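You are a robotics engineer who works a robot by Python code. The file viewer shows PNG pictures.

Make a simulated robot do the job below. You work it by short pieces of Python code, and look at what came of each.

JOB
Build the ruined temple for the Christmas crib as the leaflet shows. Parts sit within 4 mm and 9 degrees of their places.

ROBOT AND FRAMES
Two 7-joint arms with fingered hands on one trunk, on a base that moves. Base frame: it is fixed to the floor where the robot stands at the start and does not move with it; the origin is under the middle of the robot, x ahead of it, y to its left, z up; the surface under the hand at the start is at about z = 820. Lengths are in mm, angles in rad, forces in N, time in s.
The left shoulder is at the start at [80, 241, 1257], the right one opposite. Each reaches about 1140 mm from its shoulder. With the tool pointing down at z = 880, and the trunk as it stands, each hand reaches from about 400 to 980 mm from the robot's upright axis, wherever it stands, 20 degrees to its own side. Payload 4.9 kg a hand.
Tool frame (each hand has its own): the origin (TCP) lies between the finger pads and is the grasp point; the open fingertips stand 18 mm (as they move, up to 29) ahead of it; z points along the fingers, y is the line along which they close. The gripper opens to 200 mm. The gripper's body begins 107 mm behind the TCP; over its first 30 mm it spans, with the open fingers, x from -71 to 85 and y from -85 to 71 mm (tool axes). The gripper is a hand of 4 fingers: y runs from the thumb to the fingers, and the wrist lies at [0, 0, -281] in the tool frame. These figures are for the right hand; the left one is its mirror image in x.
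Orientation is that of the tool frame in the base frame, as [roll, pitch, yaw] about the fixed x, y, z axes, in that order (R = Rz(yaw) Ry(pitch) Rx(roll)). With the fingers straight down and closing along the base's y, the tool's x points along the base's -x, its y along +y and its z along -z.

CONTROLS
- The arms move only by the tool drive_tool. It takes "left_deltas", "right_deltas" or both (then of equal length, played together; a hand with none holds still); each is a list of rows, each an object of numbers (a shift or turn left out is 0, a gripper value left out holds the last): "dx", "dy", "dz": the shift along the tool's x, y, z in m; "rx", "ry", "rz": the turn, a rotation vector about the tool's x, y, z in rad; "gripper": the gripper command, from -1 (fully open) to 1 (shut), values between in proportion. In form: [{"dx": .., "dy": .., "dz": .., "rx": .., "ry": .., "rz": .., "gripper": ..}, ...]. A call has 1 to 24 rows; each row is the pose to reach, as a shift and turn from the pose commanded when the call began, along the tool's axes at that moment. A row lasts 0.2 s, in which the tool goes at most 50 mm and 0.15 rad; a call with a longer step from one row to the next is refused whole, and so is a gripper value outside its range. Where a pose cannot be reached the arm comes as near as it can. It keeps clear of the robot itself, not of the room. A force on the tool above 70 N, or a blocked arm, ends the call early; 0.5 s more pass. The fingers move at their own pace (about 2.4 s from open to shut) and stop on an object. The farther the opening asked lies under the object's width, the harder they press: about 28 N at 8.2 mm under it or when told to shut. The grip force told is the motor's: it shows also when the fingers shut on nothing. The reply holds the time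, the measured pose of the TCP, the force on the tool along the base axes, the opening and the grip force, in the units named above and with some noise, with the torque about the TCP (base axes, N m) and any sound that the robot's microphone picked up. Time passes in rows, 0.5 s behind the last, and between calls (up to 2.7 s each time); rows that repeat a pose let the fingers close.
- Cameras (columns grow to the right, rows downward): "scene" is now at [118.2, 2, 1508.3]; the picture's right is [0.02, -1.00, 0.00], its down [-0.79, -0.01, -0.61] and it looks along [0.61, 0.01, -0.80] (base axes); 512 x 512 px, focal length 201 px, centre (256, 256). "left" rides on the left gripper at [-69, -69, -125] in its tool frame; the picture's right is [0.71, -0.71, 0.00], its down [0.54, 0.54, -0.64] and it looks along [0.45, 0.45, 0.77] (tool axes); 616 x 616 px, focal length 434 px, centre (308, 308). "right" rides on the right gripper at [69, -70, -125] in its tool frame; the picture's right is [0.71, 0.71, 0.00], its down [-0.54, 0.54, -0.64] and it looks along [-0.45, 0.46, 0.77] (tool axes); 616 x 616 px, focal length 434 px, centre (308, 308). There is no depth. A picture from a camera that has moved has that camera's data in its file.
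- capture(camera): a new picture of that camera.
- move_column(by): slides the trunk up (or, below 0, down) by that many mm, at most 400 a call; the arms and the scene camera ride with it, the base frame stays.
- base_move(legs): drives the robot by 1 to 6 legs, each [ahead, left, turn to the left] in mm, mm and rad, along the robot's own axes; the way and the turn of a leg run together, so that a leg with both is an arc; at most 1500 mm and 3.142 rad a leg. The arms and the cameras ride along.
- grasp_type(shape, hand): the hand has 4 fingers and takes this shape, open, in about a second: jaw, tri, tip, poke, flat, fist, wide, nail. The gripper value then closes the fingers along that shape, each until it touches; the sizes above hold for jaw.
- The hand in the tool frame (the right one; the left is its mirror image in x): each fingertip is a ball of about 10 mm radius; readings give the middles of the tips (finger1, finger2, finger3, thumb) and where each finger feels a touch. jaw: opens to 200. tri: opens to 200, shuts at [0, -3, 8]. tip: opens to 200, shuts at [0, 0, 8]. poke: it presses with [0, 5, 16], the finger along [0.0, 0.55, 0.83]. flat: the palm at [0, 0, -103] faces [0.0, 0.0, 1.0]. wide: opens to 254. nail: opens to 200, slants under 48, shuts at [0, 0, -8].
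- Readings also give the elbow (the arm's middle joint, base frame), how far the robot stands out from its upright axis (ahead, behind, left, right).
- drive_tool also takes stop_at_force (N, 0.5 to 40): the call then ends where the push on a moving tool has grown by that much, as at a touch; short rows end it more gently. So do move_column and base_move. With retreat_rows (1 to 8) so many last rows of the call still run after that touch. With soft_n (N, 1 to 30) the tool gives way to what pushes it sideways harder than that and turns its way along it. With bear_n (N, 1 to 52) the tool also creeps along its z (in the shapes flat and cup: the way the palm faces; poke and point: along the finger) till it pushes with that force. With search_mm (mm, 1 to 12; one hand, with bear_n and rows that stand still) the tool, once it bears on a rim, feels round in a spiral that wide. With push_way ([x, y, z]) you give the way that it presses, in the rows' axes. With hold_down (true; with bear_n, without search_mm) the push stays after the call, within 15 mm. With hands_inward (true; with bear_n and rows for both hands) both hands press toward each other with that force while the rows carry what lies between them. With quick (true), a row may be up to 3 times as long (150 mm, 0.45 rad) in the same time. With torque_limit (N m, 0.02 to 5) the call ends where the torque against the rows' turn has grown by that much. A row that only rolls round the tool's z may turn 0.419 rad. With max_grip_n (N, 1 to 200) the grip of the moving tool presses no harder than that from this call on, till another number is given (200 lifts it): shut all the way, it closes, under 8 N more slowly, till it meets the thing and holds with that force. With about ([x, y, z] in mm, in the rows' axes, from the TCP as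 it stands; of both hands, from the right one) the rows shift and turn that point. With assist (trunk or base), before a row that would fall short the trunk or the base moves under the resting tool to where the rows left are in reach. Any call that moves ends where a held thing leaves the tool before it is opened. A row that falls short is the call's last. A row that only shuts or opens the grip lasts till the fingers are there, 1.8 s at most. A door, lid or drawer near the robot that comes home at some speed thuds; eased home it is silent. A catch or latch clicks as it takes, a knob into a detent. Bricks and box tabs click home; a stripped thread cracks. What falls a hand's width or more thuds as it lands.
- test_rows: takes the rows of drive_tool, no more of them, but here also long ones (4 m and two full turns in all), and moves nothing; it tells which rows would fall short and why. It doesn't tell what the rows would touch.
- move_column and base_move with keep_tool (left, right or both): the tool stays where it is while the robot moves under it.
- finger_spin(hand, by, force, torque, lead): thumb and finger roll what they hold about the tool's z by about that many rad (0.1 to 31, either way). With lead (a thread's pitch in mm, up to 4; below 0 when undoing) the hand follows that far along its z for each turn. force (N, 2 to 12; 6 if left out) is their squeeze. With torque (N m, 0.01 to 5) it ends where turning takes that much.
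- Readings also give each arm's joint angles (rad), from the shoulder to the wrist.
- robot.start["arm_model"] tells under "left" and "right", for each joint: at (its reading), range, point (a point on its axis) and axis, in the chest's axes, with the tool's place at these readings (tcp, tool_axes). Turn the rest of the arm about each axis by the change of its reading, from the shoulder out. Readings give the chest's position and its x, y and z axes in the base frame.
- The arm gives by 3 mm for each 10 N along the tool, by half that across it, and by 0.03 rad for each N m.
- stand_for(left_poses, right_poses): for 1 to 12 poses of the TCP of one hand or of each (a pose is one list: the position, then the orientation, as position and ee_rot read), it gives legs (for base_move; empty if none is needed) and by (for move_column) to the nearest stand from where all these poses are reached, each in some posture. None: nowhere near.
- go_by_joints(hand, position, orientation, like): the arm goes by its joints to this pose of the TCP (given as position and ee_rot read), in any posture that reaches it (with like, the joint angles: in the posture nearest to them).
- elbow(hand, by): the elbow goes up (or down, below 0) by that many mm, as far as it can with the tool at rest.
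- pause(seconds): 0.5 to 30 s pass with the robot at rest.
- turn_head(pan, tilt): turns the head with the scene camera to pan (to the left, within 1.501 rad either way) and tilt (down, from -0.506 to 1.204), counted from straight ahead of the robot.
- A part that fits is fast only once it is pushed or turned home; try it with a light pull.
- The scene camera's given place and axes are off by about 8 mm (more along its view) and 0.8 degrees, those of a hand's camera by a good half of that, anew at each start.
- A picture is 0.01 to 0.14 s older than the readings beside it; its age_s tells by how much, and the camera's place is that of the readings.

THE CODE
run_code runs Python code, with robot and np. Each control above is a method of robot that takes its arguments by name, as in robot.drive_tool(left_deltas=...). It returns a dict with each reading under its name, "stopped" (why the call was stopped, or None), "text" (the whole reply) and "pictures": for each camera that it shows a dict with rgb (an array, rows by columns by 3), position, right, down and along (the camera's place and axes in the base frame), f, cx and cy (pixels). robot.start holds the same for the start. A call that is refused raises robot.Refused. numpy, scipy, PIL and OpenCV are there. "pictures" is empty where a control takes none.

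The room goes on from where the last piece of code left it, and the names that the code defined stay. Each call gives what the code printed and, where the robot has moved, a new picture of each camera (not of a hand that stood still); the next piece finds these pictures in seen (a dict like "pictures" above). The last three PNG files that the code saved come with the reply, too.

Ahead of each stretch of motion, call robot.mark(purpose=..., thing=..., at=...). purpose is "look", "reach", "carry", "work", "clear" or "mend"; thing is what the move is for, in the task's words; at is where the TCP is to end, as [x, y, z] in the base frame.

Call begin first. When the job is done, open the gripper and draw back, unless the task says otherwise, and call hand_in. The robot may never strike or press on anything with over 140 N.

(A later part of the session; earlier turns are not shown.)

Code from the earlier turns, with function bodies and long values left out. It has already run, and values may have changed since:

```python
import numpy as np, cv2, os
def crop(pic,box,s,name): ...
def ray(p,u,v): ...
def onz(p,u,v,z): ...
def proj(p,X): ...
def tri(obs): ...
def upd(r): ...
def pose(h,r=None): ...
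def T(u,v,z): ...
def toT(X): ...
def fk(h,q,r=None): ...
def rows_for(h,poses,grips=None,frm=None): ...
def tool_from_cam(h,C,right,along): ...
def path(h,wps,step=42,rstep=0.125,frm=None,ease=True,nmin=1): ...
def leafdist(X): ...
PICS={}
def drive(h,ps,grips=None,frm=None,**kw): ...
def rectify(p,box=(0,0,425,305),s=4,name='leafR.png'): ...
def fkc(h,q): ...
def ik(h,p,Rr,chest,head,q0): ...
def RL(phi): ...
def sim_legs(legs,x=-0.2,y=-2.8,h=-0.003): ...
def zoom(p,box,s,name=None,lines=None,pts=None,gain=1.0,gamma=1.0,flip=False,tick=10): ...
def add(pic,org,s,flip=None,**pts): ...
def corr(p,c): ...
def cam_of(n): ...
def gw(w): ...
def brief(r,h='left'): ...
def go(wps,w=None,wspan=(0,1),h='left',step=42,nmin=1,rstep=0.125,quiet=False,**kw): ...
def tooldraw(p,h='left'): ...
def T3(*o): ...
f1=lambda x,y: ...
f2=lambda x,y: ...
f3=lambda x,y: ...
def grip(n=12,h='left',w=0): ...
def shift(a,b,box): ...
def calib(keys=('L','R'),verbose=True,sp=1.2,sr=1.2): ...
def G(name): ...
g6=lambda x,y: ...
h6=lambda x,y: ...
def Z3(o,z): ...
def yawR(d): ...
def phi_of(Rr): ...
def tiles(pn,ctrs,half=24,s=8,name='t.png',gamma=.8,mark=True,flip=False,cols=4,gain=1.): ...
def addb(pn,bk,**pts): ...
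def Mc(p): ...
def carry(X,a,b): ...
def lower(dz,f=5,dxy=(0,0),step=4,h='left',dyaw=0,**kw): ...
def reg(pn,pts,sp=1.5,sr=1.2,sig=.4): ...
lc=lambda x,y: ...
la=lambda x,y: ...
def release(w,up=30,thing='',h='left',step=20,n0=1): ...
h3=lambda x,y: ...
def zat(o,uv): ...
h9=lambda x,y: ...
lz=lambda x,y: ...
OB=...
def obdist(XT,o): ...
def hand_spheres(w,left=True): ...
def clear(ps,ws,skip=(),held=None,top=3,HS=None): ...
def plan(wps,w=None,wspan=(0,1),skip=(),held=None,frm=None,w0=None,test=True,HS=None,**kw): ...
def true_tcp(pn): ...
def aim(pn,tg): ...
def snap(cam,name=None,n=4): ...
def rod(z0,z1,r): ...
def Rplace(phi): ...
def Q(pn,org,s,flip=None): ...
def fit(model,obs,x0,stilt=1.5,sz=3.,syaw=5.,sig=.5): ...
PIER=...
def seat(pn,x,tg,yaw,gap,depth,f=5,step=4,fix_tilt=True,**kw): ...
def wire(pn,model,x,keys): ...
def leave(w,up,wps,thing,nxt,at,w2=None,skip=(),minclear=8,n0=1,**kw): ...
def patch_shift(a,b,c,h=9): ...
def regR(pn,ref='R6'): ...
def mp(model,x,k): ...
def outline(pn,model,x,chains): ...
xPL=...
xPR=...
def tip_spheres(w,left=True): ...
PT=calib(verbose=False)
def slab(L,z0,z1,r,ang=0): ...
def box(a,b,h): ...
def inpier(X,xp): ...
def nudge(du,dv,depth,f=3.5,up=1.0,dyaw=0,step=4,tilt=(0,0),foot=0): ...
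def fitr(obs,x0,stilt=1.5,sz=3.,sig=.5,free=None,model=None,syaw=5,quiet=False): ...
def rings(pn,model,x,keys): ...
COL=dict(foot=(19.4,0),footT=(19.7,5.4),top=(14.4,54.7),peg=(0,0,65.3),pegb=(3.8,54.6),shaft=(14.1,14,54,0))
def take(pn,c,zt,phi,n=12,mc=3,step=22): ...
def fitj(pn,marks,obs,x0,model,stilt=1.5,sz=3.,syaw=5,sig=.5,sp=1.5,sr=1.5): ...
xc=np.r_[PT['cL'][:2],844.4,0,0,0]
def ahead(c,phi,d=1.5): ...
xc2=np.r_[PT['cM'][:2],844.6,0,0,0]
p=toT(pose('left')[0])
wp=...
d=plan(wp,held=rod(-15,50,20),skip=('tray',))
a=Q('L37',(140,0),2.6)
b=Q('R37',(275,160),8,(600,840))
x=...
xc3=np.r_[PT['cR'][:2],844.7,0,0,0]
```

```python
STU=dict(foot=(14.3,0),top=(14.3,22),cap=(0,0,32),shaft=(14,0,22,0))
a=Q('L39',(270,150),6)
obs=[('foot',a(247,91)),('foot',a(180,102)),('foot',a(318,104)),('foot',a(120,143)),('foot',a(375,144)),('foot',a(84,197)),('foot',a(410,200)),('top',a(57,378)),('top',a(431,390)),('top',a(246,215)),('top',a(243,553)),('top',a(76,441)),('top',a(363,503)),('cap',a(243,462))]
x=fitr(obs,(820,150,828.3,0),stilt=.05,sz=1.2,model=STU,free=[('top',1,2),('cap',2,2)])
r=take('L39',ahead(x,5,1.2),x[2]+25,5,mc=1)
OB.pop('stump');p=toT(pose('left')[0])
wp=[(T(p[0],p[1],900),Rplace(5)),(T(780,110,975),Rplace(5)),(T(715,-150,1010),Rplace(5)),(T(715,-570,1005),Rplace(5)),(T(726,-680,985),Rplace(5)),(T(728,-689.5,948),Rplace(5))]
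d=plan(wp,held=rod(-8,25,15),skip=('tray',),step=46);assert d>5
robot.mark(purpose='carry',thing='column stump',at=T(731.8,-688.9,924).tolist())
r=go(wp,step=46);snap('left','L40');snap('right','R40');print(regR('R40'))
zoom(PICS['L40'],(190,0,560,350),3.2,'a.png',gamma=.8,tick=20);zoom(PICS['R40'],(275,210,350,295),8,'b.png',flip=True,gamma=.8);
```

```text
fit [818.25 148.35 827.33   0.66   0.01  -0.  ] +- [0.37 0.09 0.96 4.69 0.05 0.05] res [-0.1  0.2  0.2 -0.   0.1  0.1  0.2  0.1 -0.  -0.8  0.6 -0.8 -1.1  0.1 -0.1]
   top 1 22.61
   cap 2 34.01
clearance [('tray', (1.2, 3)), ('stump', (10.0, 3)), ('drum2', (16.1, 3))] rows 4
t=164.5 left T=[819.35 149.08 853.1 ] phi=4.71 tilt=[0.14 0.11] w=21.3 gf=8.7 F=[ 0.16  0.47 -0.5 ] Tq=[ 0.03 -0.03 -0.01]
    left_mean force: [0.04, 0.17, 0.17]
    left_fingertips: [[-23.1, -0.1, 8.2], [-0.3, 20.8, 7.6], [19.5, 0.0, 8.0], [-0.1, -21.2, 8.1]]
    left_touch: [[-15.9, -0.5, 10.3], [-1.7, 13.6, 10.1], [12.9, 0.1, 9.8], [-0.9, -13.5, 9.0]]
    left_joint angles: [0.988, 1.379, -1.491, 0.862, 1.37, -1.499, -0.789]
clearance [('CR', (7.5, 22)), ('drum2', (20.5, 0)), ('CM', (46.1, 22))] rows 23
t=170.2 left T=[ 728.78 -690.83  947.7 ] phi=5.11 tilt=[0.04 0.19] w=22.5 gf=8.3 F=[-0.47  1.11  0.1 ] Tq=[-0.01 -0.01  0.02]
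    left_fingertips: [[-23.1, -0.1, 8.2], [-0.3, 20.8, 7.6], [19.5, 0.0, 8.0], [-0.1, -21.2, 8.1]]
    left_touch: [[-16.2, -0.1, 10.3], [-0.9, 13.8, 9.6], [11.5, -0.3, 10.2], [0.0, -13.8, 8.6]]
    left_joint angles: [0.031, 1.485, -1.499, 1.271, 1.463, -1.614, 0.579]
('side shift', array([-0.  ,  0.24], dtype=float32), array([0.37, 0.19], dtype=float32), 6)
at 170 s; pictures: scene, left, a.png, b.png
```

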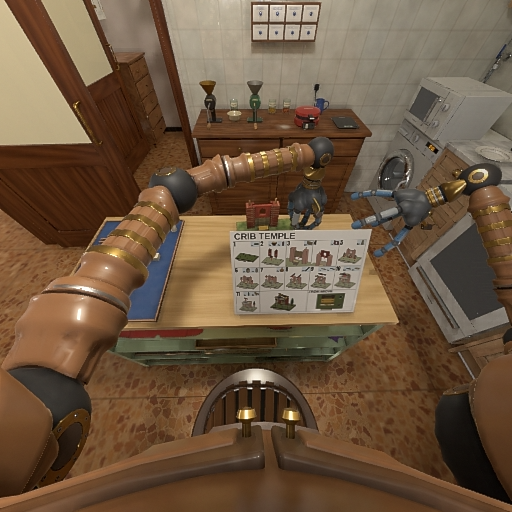

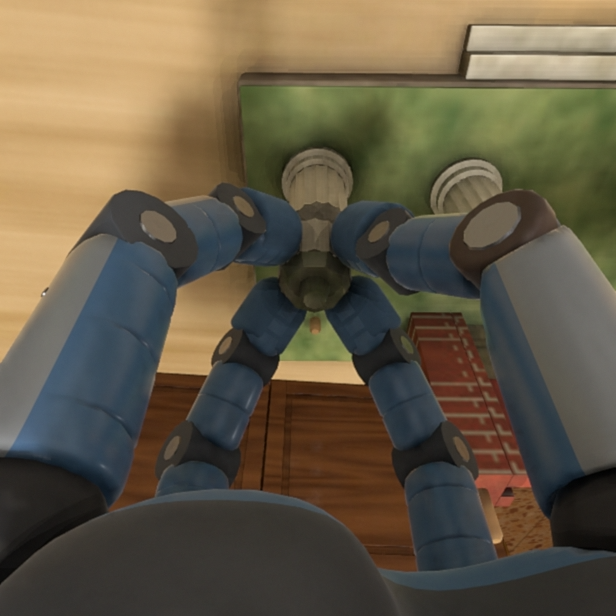

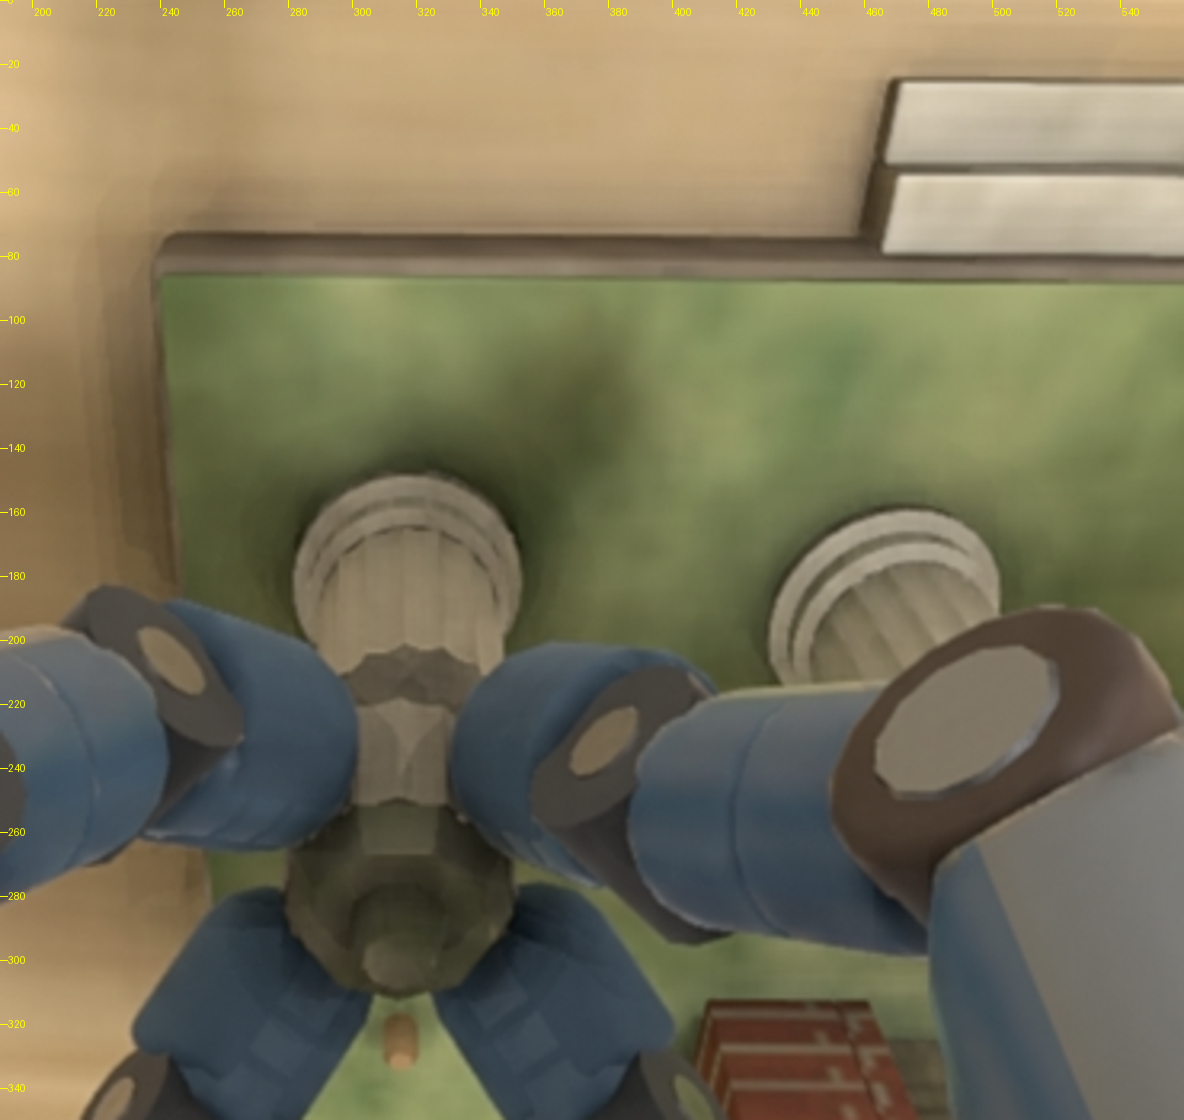

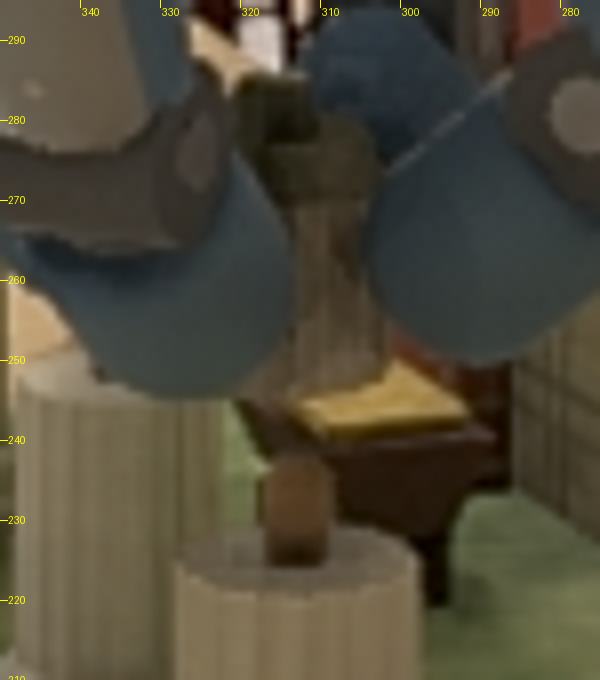

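```python
STU=dict(foot=(14.3,0),top=(14.3,22.6),cap=(0,0,33.7),shaft=(14,0,22,0))
a=Q('L40',(190,0),3.2);b=Q('R40',(275,210),8,(600,680))
x=fitj('L40',[('s1',a(882,253)),('s2',a(897,175)),('s5',a(901,82)),('FR',a(161,276)),('tr',a(400,1058)),(mp(PIER,xPR,'bNL'),a(708,1000))],
 [('foot',a(411,699)),('top',a(284,885)),('top',a(517,885)),('top',a(400,800)),('cap',a(400,960)),
  ('foot',b(280,399)),('foot',b(360,388)),('cap',b(274,77)),('shaft',b(390,352))],(729,-690,922,0),STU,stilt=1.)
tg=np.array(mp(COL,xc3,'peg'));print(tg,proj(G('R40'),T(*tg)),b(298,455))
assert np.linalg.norm(x[:2]-tg[:2])<7
r=seat('L40',x,tg,None,x[2]-913,17,f=4.5)
snap('right','R41');snap('left','L41');print(regR('R41'))
zoom(PICS['R41'],(275,190,350,275),7,'b.png',flip=True,gamma=.8,pts=[proj(G('R41'),T(tg[0],tg[1],899.4+33.7))]);
```

```text
fit [ 728.15 -691.93  923.54   -0.33    0.74   -0.38] +- [0.29 0.43 0.27 4.98 0.5  0.74] 
 res [ 0.2 -1.3 -1.3 -0.4  0.2  0.5 -0.2 -0.4 -0.1  0.2 -0.5] marks [-0.7 -0.6  1.   0.6 -0.   0.6 -0.3  0.4  0.2  0.3 -0.8 -1.3] dp [-0.6  0.7 -1.2 -0.1 -1.  -0.2]
[ 731.81 -688.91  910.9 ] [313.13 237.24] ('R40', 312.75, 238.125)
shift [ 3.33  3.19 -0.  ] z start 947.7
STOPPED: stopped in row 8 (left hand): the force on the tool changed by as much as was asked; the commanded pose now lies on the row's line, as far along as the tool got
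t=172.5 left T=[ 732.47 -687.11  924.3 ] phi=5.28 tilt=[ 0.9  -0.23] w=20.8 gf=10.1 F=[0.13 1.01 1.5 ] Tq=[ 0.01 -0.03  0.03]
    left_fingertips: [[-21.7, 0.2, 7.8], [-0.3, 20.8, 7.6], [18.3, 1.1, 8.6], [-0.1, -21.2, 8.1]]
    left_touch: [[-15.8, -0.5, 9.4], [-1.4, 13.9, 8.4], [11.7, 0.1, 10.1], [-0.6, -14.1, 9.6]]
    left_joint angles: [0.044, 1.454, -1.51, 1.279, 1.422, -1.583, 0.576]
    stopped in row 8 (left hand): the force on the tool changed by as much as was asked; the commanded pose now lies on the row's line, as far along as the tool got
sank 23.40000000000009 foot z ~ 900.1364289919985
('side shift', array([0.02, 0.37], dtype=float32), array([0.41, 0.2 ], dtype=float32), 6)
at 173 s; pictures: scene, left, b.png
```

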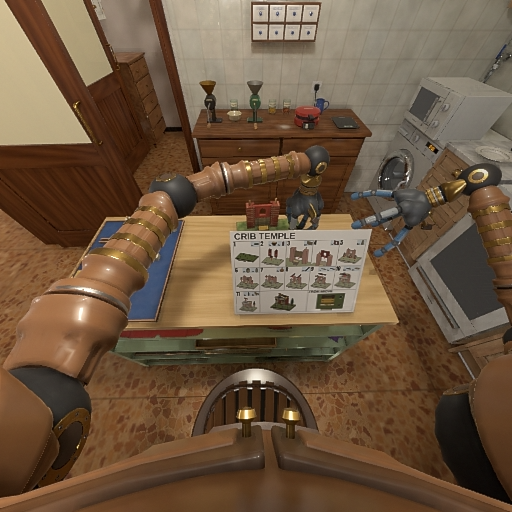

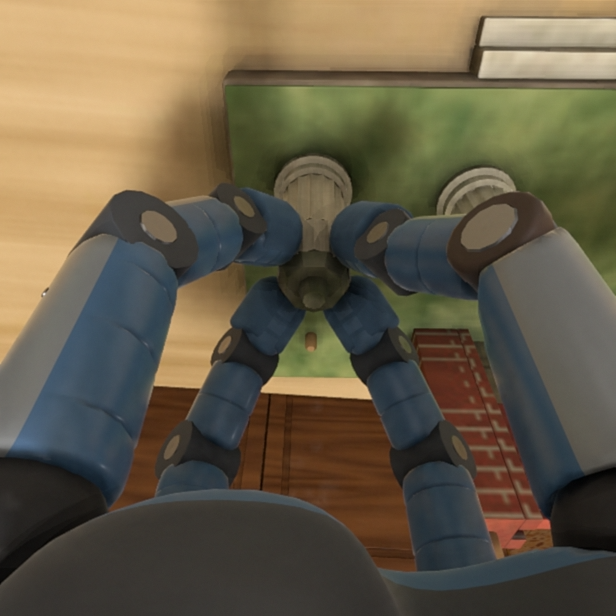

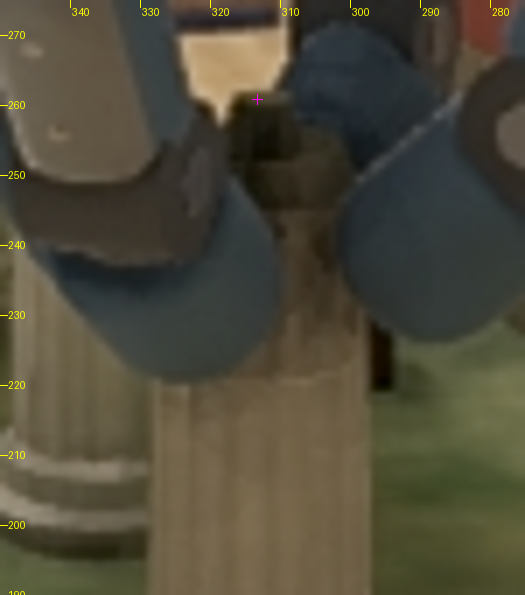

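```python
OB['CR']=(731.8,-688.9,15,15,0,844,934,1)
plan([(T(819.5,-128.5,881),RL(-25))],frm=(T(819.5,-128.5,1000),RL(-25)),w0=50,step=8)
r=leave(50,40,[(T(720,-580,1000),RL(3)),(T(735,-330,1030),RL(-12)),(T(812,-145,1020),RL(-25)),(T(819.5,-128.5,980),RL(-25)),(T(819.5,-128.5,938),RL(-25))],'column stump','column drum',(819,-128,881),minclear=4)
snap('left','L42');snap('right','R42');print(regR('R42'))
zoom(PICS['L42'],(265,135,375,265),5,'a.png',gamma=.9);zoom(PICS['R42'],(280,150,380,285),5,'b.png',flip=True,gamma=.8);
```

```text
clearance [('drum1', (9.9, 15)), ('tree', (13.0, 3)), ('tray', (29.5, 15))] rows 16
clearance [('CR', (7.8, 0)), ('tree', (13.0, 16)), ('drum1', (27.4, 17))] rows 18
t=179.0 left T=[ 819.93 -128.99  937.4 ] phi=-25.08 tilt=[0.   0.16] w=50.1 gf=0.0 F=[-0.19  0.38 -0.2 ] Tq=[0.   0.03 0.04]
    left_fingertips: [[-35.8, 0.4, 8.6], [-0.3, 34.8, 8.1], [33.5, 0.5, 7.6], [0.6, -34.1, 8.0]]
    left_joint angles: [0.894, 1.445, -1.484, 1.396, 1.429, -1.632, -0.688]
('side shift', array([-0.16, -0.03], dtype=float32), array([0.28, 0.1 ], dtype=float32), 6)
at 179 s; pictures: scene, left, a.png, b.png
```

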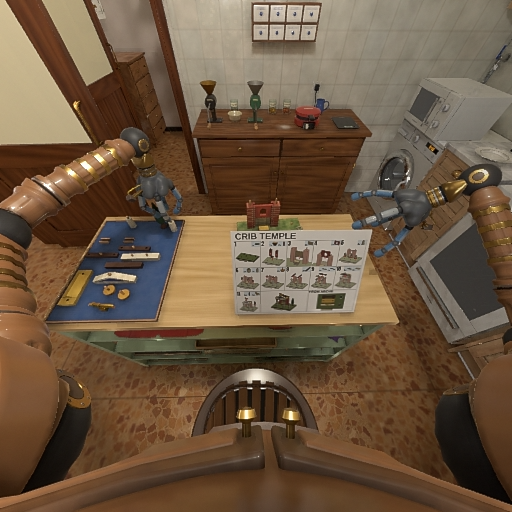

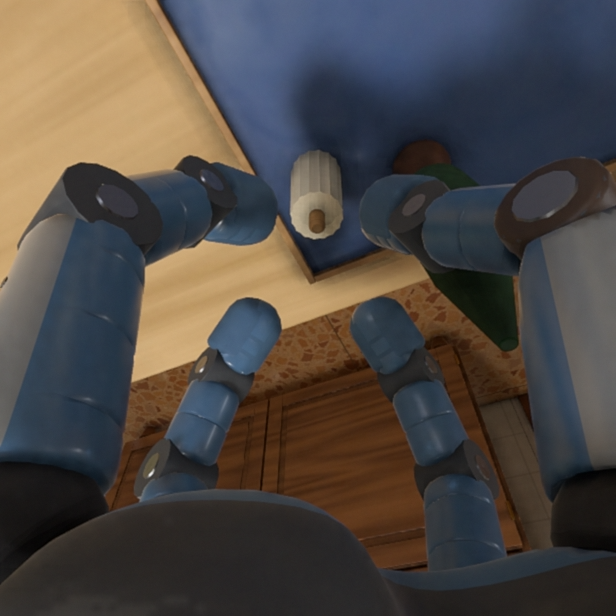

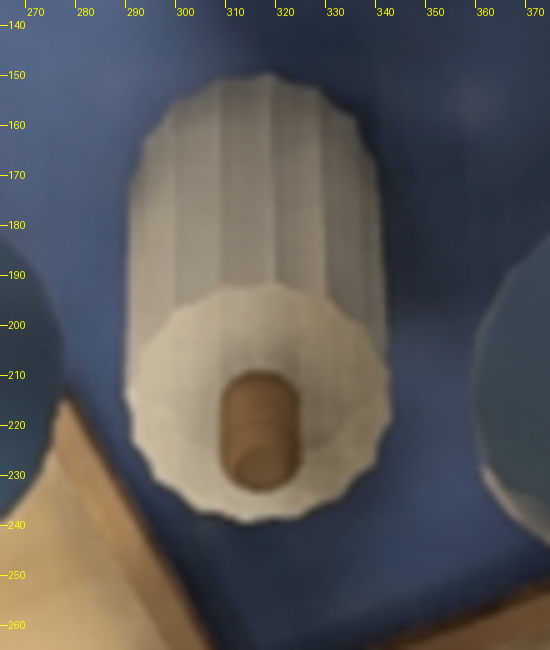

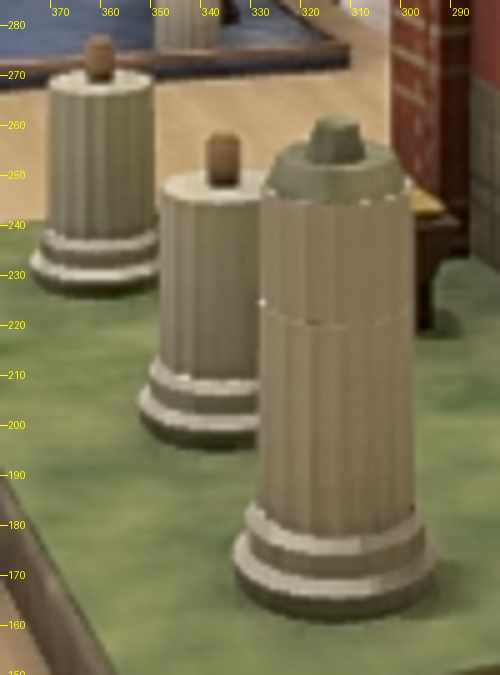

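```python
DRU=dict(foot=(14.3,0),top=(12.7,53),pegb=(3.8,53),peg=(0,0,64.6))
a=Q('L42',(265,135),5);b=Q('R39',(280,150),6,(720,1020))
obs=[('foot',a(268,72)),('foot',a(218,78)),('foot',a(320,87)),('foot',a(171,101)),('foot',a(358,120)),('foot',a(143,142)),('top',a(124,395)),('top',a(393,418)),('top',a(248,523)),('top',a(274,283)),('top',a(156,490)),('top',a(377,464)),('pegb',a(260,369)),('peg',a(260,467))]
x=fitr(obs,(819.5,-128.5,828.3,0),stilt=.05,sz=1.,model=DRU,free=[('top',1,1.5),('top',0,1),('pegb',1,1.5),('peg',2,1.5),('foot',0,.3)])
print(zat(b(345,98),x[:2]),zat(b(345,130),x[:2]))
r=take('L42',ahead(x,-25,1.2),x[2]+51,-25)
OB.pop('drum1');p=toT(pose('left')[0])
wp=[(T(p[0],p[1],925),Rplace(-25)),(T(p[0]-3,p[1]-6,990),Rplace(-25)),(T(755,-270,1035),Rplace(-14)),(T(720,-460,1020),Rplace(3)),(T(719.5,-495,1000),Rplace(5)),(T(719.5,-496.6,974),Rplace(5))]
d=plan(wp,held=rod(-15,51,15),skip=('tray',));assert d>5
robot.mark(purpose='carry',thing='column drum',at=T(721.5,-496.6,950).tolist())
r=go(wp);snap('left','L43');snap('right','R43');print(regR('R43'))
zoom(PICS['L43'],(130,0,480,350),3.2,'a.png',gamma=.8,tick=20);zoom(PICS['R43'],(330,260,390,345),9,'b.png',flip=True,gamma=.8);
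```

```text
fit [ 821.67 -129.16  827.72    1.22   -0.01   -0.01] +- [0.45 0.21 0.95 4.88 0.05 0.05] res [-0.3 -0.5  0.1  0.1  0.4 -0.3  0.1 -0.1 -0.7 -0.1  0.7  0.1  0.2  0.   0.1]
   top 1 51.9
   top 0 12.89
   pegb 1 51.3
   peg 2 63.15
   foot 0 14.02
(np.float64(891.1), -2.8) (np.float64(879.1), -2.7)
clearance [('drum1', (7.6, 3)), ('tree', (10.7, 3)), ('tray', (27.6, 3))] rows 4
t=182.0 left T=[ 823.24 -129.79  878.  ] phi=-24.97 tilt=[-0.31 -0.33] w=20.4 gf=11.9 F=[ 0.41 -0.03 -0.6 ] Tq=[ 0.02 -0.02 -0.02]
    left_mean force: [0.09, 0.2, 0.39]
    left_fingertips: [[-20.8, 0.6, 7.7], [0.1, 20.9, 7.9], [20.2, -1.0, 8.1], [-0.2, -19.0, 8.0]]
    left_touch: [[-12.4, 0.4, 8.1], [0.0, 14.6, 8.0], [13.7, 0.5, 8.2], [0.2, -10.9, 8.1]]
    left_joint angles: [0.883, 1.377, -1.529, 1.361, 1.379, -1.569, -0.709]
clearance [('CL', (8.5, 13)), ('tree', (9.7, 0)), ('leaflet', (44.4, 13))] rows 14
t=186.0 left T=[ 718.84 -496.27  973.  ] phi=4.88 tilt=[ 0.07 -0.06] w=20.5 gf=11.7 F=[-0.67 -0.41  0.2 ] Tq=[ 0.    0.   -0.04]
    left_fingertips: [[-18.7, -0.5, 8.0], [0.1, 21.0, 7.7], [20.2, -1.0, 8.1], [-0.2, -19.0, 8.0]]
    left_touch: [[-12.8, 0.5, 7.9], [-0.4, 14.2, 6.9], [13.3, -0.9, 8.2], [-0.1, -11.7, 7.7]]
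    left_joint angles: [0.457, 1.48, -1.47, 1.667, 1.487, -1.674, 0.541]
('side shift', array([-0.06,  0.23], dtype=float32), array([0.33, 0.13], dtype=float32), 6)
at 186 s; pictures: scene, left, a.png, b.png
```

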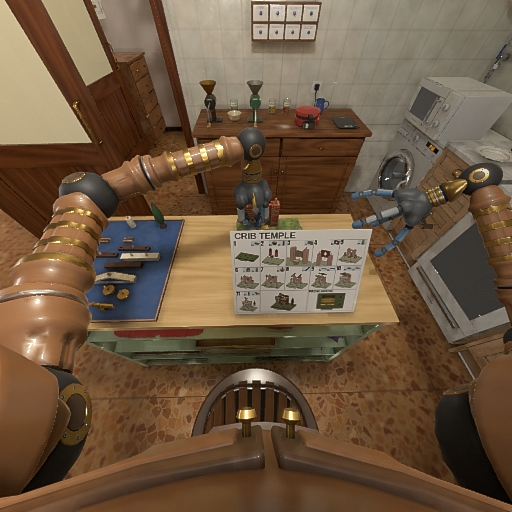

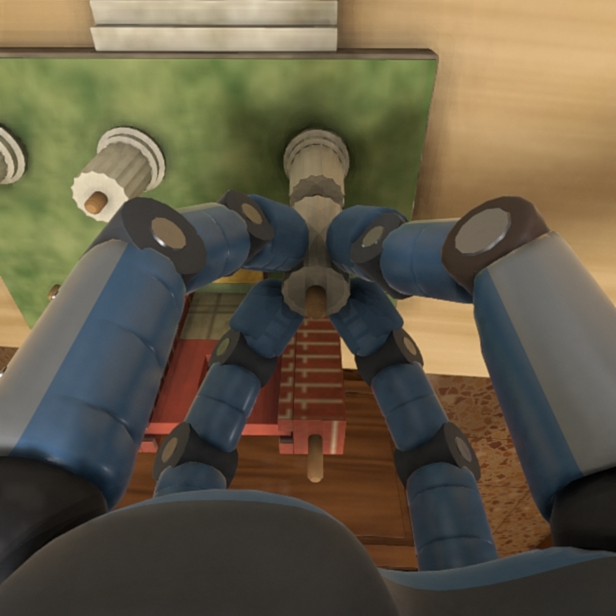

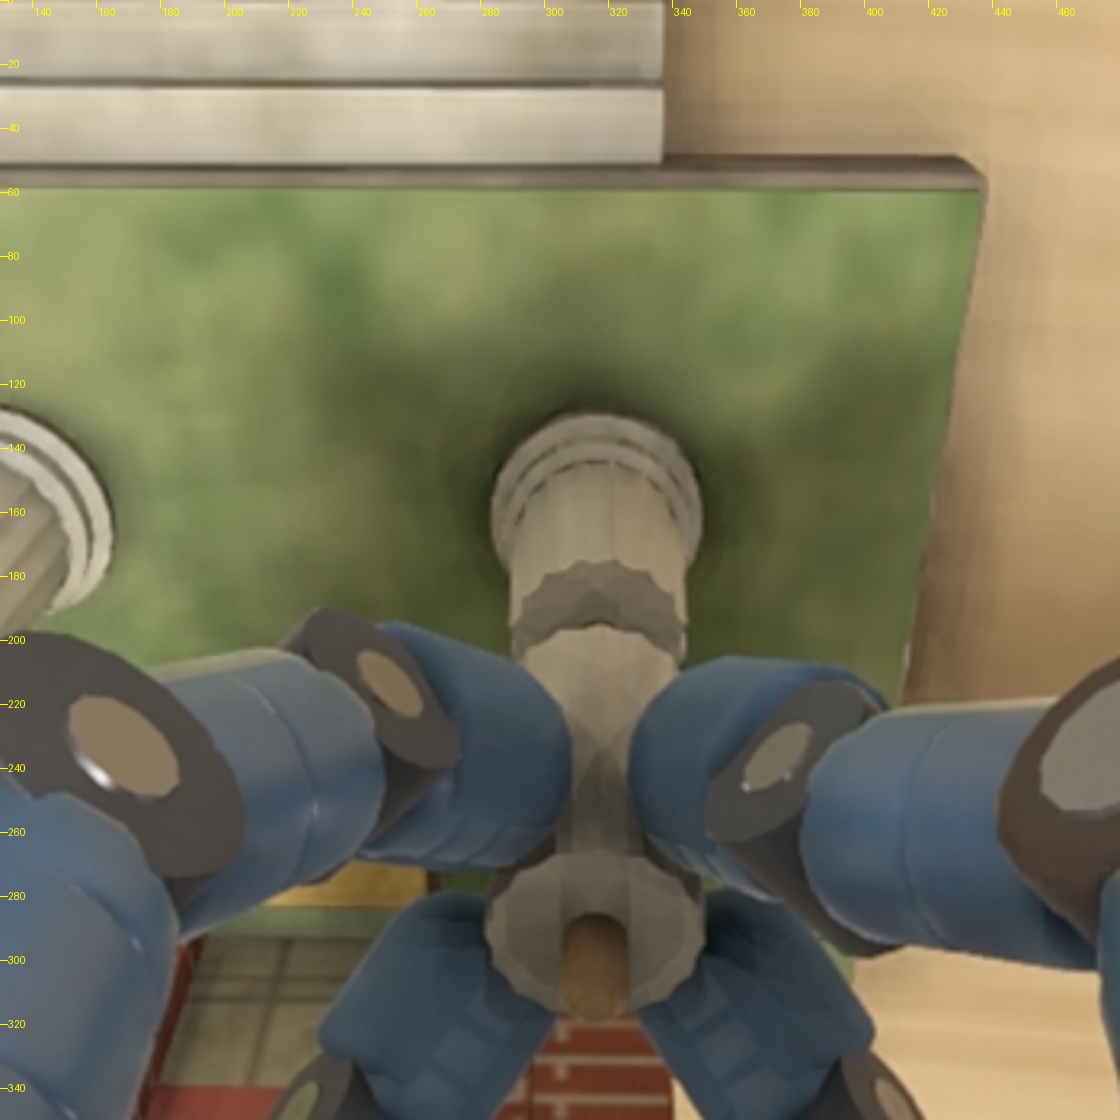

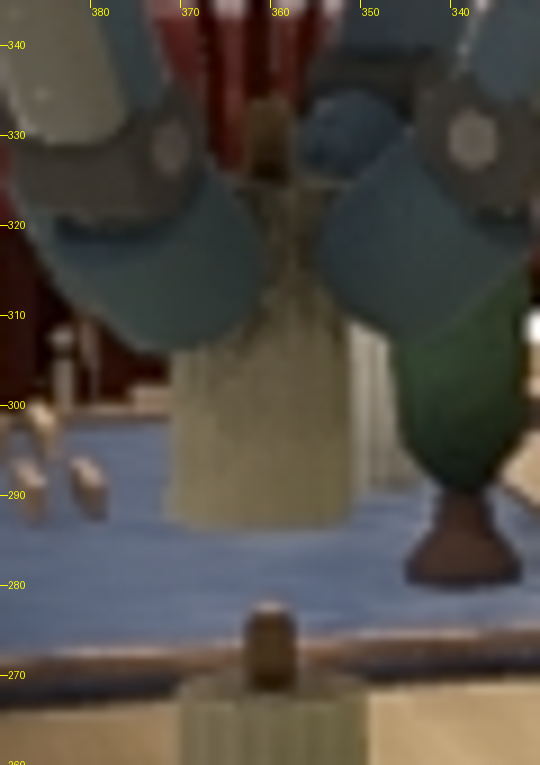

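```python
DRU=dict(foot=(14.1,0),top=(12.8,52),pegb=(3.8,52),peg=(0,0,63.8),shaft=(13.9,0,12,0))
a=Q('L43',(130,0),3.2);b=Q('R43',(330,260),9,(540,765))
x=fitj('L43',[('s3',a(662,163)),('s4',a(663,90)),('FL',a(984,191)),(mp(COL,xc2,'peg'),(91.5,207)),(mp(PIER,xPL,'peg'),(315.3,478))],
 [('foot',a(598,622)),('foot',a(555,629)),('foot',a(641,633)),('top',a(486,930)),('top',a(706,930)),('top',a(600,850)),('pegb',a(595,913)),
  ('foot',b(262,531)),('peg',b(266,97)),('shaft',b(171,490)),('shaft',b(353,490))],(720,-496,922,0),DRU,stilt=1.)
xl=fitr([('footT',a(491,520)),('footT',a(703,520)),('footT',a(598,414)),('top',a(614,561)),('top',a(575,562)),('top',a(511,626)),('top',a(686,622)),('top',a(540,577)),('top',a(650,572)),('peg',b(271,604)),('top',b(177,688)),('top',b(369,688))],xc[:4],stilt=.1,sz=.4,model=COL)
assert np.linalg.norm(x[:2]-xl[:2])<5
r=seat('L43',x,xl,None,x[2]-913,17,f=4.5)
snap('right','R44');snap('left','L44');print(regR('R44'))
zoom(PICS['R44'],(330,240,390,325),7,'b.png',flip=True,gamma=.8,pts=[proj(G('R44'),T(xl[0],xl[1],899.2+63.8))]);
```

```text
fit [ 721.53 -498.18  923.07    0.45    1.36    0.57] +- [0.25 0.42 0.4  4.84 0.25 0.44] 
 res [-0.1 -0.3 -0.   0.2  0.  -0.3 -0.  -1.8 -0.6 -0.4  0.4 -1.2] marks [ 1.  -0.  -0.4  0.4 -0.2 -0.3  0.9  0.9 -1.7  1. ] dp [-1.1  0.5  0.3 -1.4  0.3  1.1]
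fit [ 722.53 -496.84  844.82    0.99    0.04   -0.  ] +- [0.18 0.14 0.3  4.86 0.1  0.09] res [-0.1 -0.   0.7 -0.7 -0.3 -0.4 -0.4  0.3 -0.  -0.6 -0.5  0.3 -0.1]
shift [-0.19  0.84 -0.04] z start 973.0
t=187.9 left T=[ 719.38 -495.29  947.4 ] phi=4.87 tilt=[1.41 0.38] w=20.7 gf=11.5 F=[0.  0.  1.8] Tq=[-0.   -0.03  0.  ]
    left_fingertips: [[-18.7, -0.5, 8.0], [0.1, 21.0, 7.7], [20.2, -1.0, 8.1], [-0.2, -19.0, 8.0]]
    left_touch: [[-11.6, -0.1, 7.7], [0.0, 13.9, 6.7], [13.1, -0.3, 8.6], [0.2, -12.0, 8.2]]
    left_joint angles: [0.461, 1.452, -1.499, 1.682, 1.431, -1.651, 0.552]
sank 25.600000000000023 foot z ~ 897.470853298357
('side shift', array([0.01, 0.33], dtype=float32), array([0.33, 0.16], dtype=float32), 6)
at 188 s; pictures: scene, left, b.png
```

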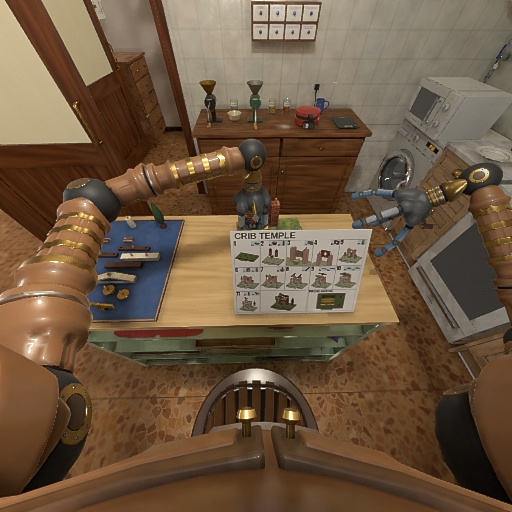

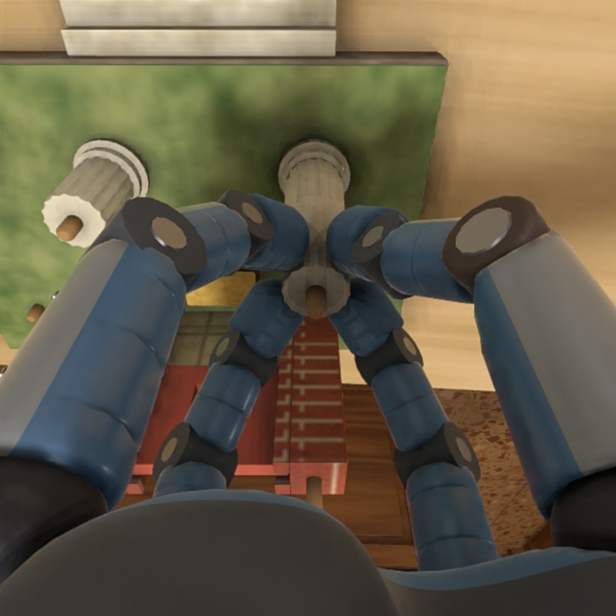

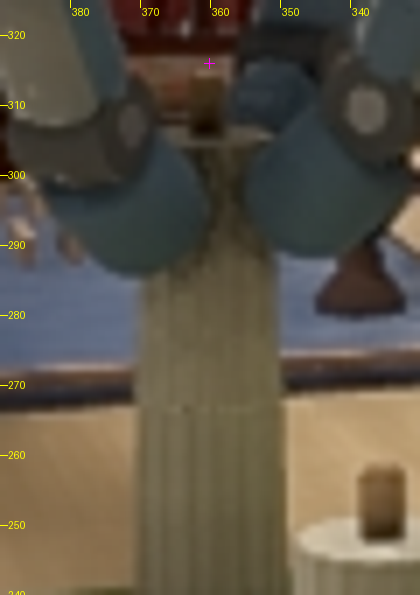

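```python
OB['CL']=(722,-496.7,15,15,0,844,962,1)
r=leave(50,45,[(T(725,-380,1020),RL(5)),(T(760,-60,1025),RL(5)),(T(838,62,1005),RL(5)),(T(847,69.5,970),RL(5)),(T(847,69.5,937),RL(5))],'column drum','second column drum',(847,69.5,879),minclear=4)
snap('left','L45');snap('right','R45');print(regR('R45'))
zoom(PICS['L45'],(265,135,375,265),5,'a.png',gamma=.9);zoom(PICS['R45'],(320,215,390,325),7,'b.png',flip=True,gamma=.8);
```

```text
clearance [('CL', (6.7, 0)), ('drum2', (26.5, 17)), ('leaflet', (38.9, 0))] rows 18
t=194.4 left T=[845.99  69.64 935.2 ] phi=4.94 tilt=[-0.01 -0.07] w=51.6 gf=0.1 F=[ 0.82 -0.07 -0.3 ] Tq=[-0.   -0.04 -0.01]
    left_fingertips: [[-35.2, 0.5, 8.3], [-0.2, 34.9, 8.0], [34.6, -0.3, 8.4], [0.0, -35.2, 7.9]]
    left_joint angles: [0.941, 1.468, -1.461, 0.99, 1.422, -1.6, -0.62]
('side shift', array([-0.24, -0.23], dtype=float32), array([0.29, 0.12], dtype=float32), 6)
at 194 s; pictures: scene, left, a.png, b.png
```

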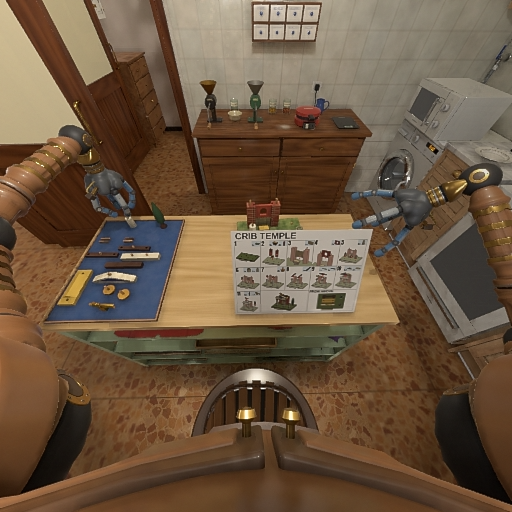

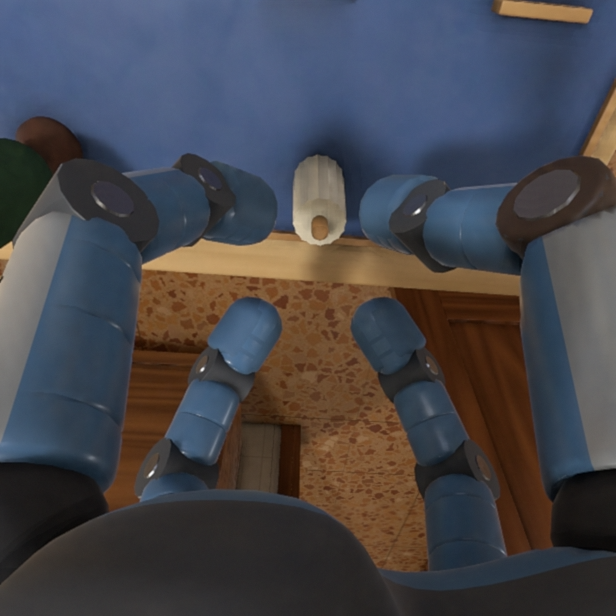

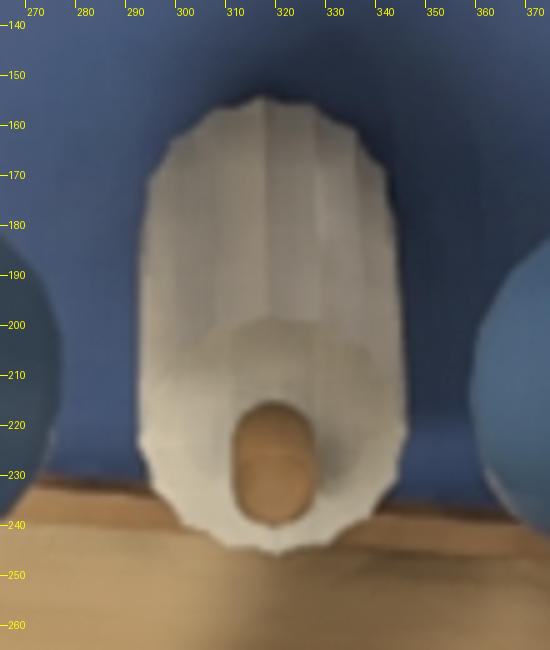

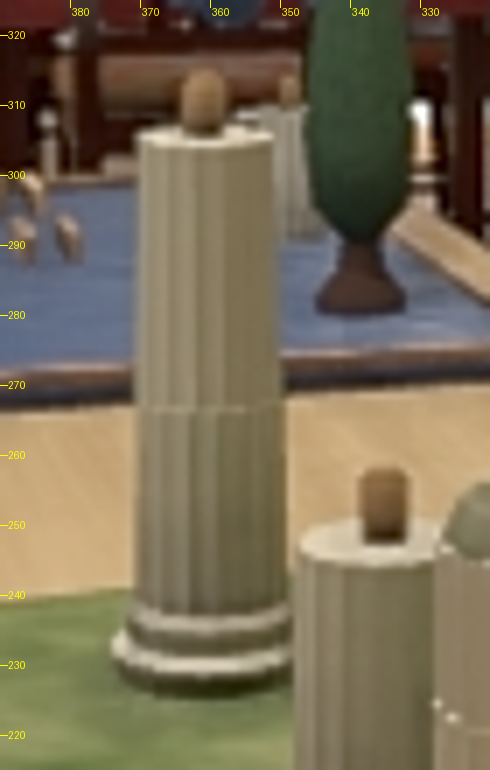

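```python
DRU=dict(foot=(14.1,0),top=(12.8,51.3),pegb=(3.8,51.3),peg=(0,0,63.1),shaft=(13.9,0,12,0))
a=Q('L45',(265,135),5);b=Q('R45',(320,215),7,(490,770));print(zat(b(203,68),xl[:2]),zat(b(205,136),xl[:2]))
obs=[('foot',a(263,95)),('foot',a(315,104)),('foot',a(212,108)),('foot',a(357,129)),('foot',a(171,141)),('foot',a(386,172)),('top',a(137,440)),('top',a(409,432)),('top',a(276,555)),('top',a(270,315)),('top',a(182,524)),('top',a(372,519)),('pegb',a(274,400))]
x=fitr(obs,(847,69.5,828,0),stilt=.05,sz=1.,model=DRU)
r=take('L45',ahead(x,5,1.2),x[2]+50.5,5)
OB.pop('drum2');p=toT(pose('left')[0])
wp=[(T(p[0],p[1],930),Rplace(5)),(T(790,30,1015),Rplace(5)),(T(725,-250,1045),Rplace(5)),(T(720,-520,1045),Rplace(5)),(T(727,-602,1015),Rplace(5)),(T(727.5,-605.9,974),Rplace(5))]
d=plan(wp,held=rod(-15,51,15),skip=('tray',));assert d>5
robot.mark(purpose='carry',thing='second column drum',at=T(730.2,-605.9,950).tolist())
r=go(wp);snap('left','L46');snap('right','R46');print(regR('R46'))
zoom(PICS['L46'],(70,0,570,350),2.8,'a.png',gamma=.8,tick=20);zoom(PICS['R46'],(305,240,365,335),9,'b.png',flip=True,gamma=.8);
```

```text
(np.float64(962.4), 1.4) (np.float64(949.4), 1.3)
fit [849.89  71.42 828.57   1.06   0.    -0.01] +- [0.3  0.12 0.63 4.88 0.05 0.05] res [-0.  -0.1 -0.   0.2 -0.1  0.3  0.5 -0.   0.  -0.2  0.1  0.4  0.6]
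clearance [('drum2', (5.6, 3)), ('tray', (28.1, 3)), ('tree', (63.0, 3))] rows 4
t=197.4 left T=[851.6   72.18 880.5 ] phi=4.94 tilt=[-0.01 -0.07] w=21.4 gf=12.0 F=[0.   0.32 0.3 ] Tq=[-0.02 -0.   -0.03]
    left_mean force: [0.09, -0.02, 0.08]
    left_fingertips: [[-22.5, -0.7, 8.0], [0.3, 20.5, 8.4], [18.9, -0.7, 8.3], [0.7, -20.7, 7.9]]
    left_touch: [[-13.6, -1.1, 8.2], [-0.9, 12.4, 8.7], [11.0, -1.1, 8.8], [0.6, -12.0, 7.4]]
    left_joint angles: [0.913, 1.408, -1.487, 0.927, 1.391, -1.536, -0.651]
clearance [('CM', (7.5, 21)), ('CL', (27.5, 17)), ('CR', (48.6, 21))] rows 22
t=202.8 left T=[ 727.75 -606.55  972.5 ] phi=4.94 tilt=[ 0.03 -0.02] w=22.4 gf=11.9 F=[ 0.5  -1.01 -0.4 ] Tq=[0.01 0.01 0.03]
    left_fingertips: [[-20.6, -0.6, 7.4], [-0.7, 19.2, 8.0], [18.4, -1.4, 8.2], [-0.4, -19.9, 6.8]]
    left_touch: [[-14.1, -1.3, 6.9], [-0.5, 12.4, 7.2], [10.6, -0.8, 7.8], [0.3, -13.0, 8.2]]
    left_joint angles: [0.223, 1.548, -1.529, 1.464, 1.539, -1.606, 0.581]
('side shift', array([0.04, 0.28], dtype=float32), array([0.34, 0.2 ], dtype=float32), 6)
at 203 s; pictures: scene, left, a.png, b.png
```

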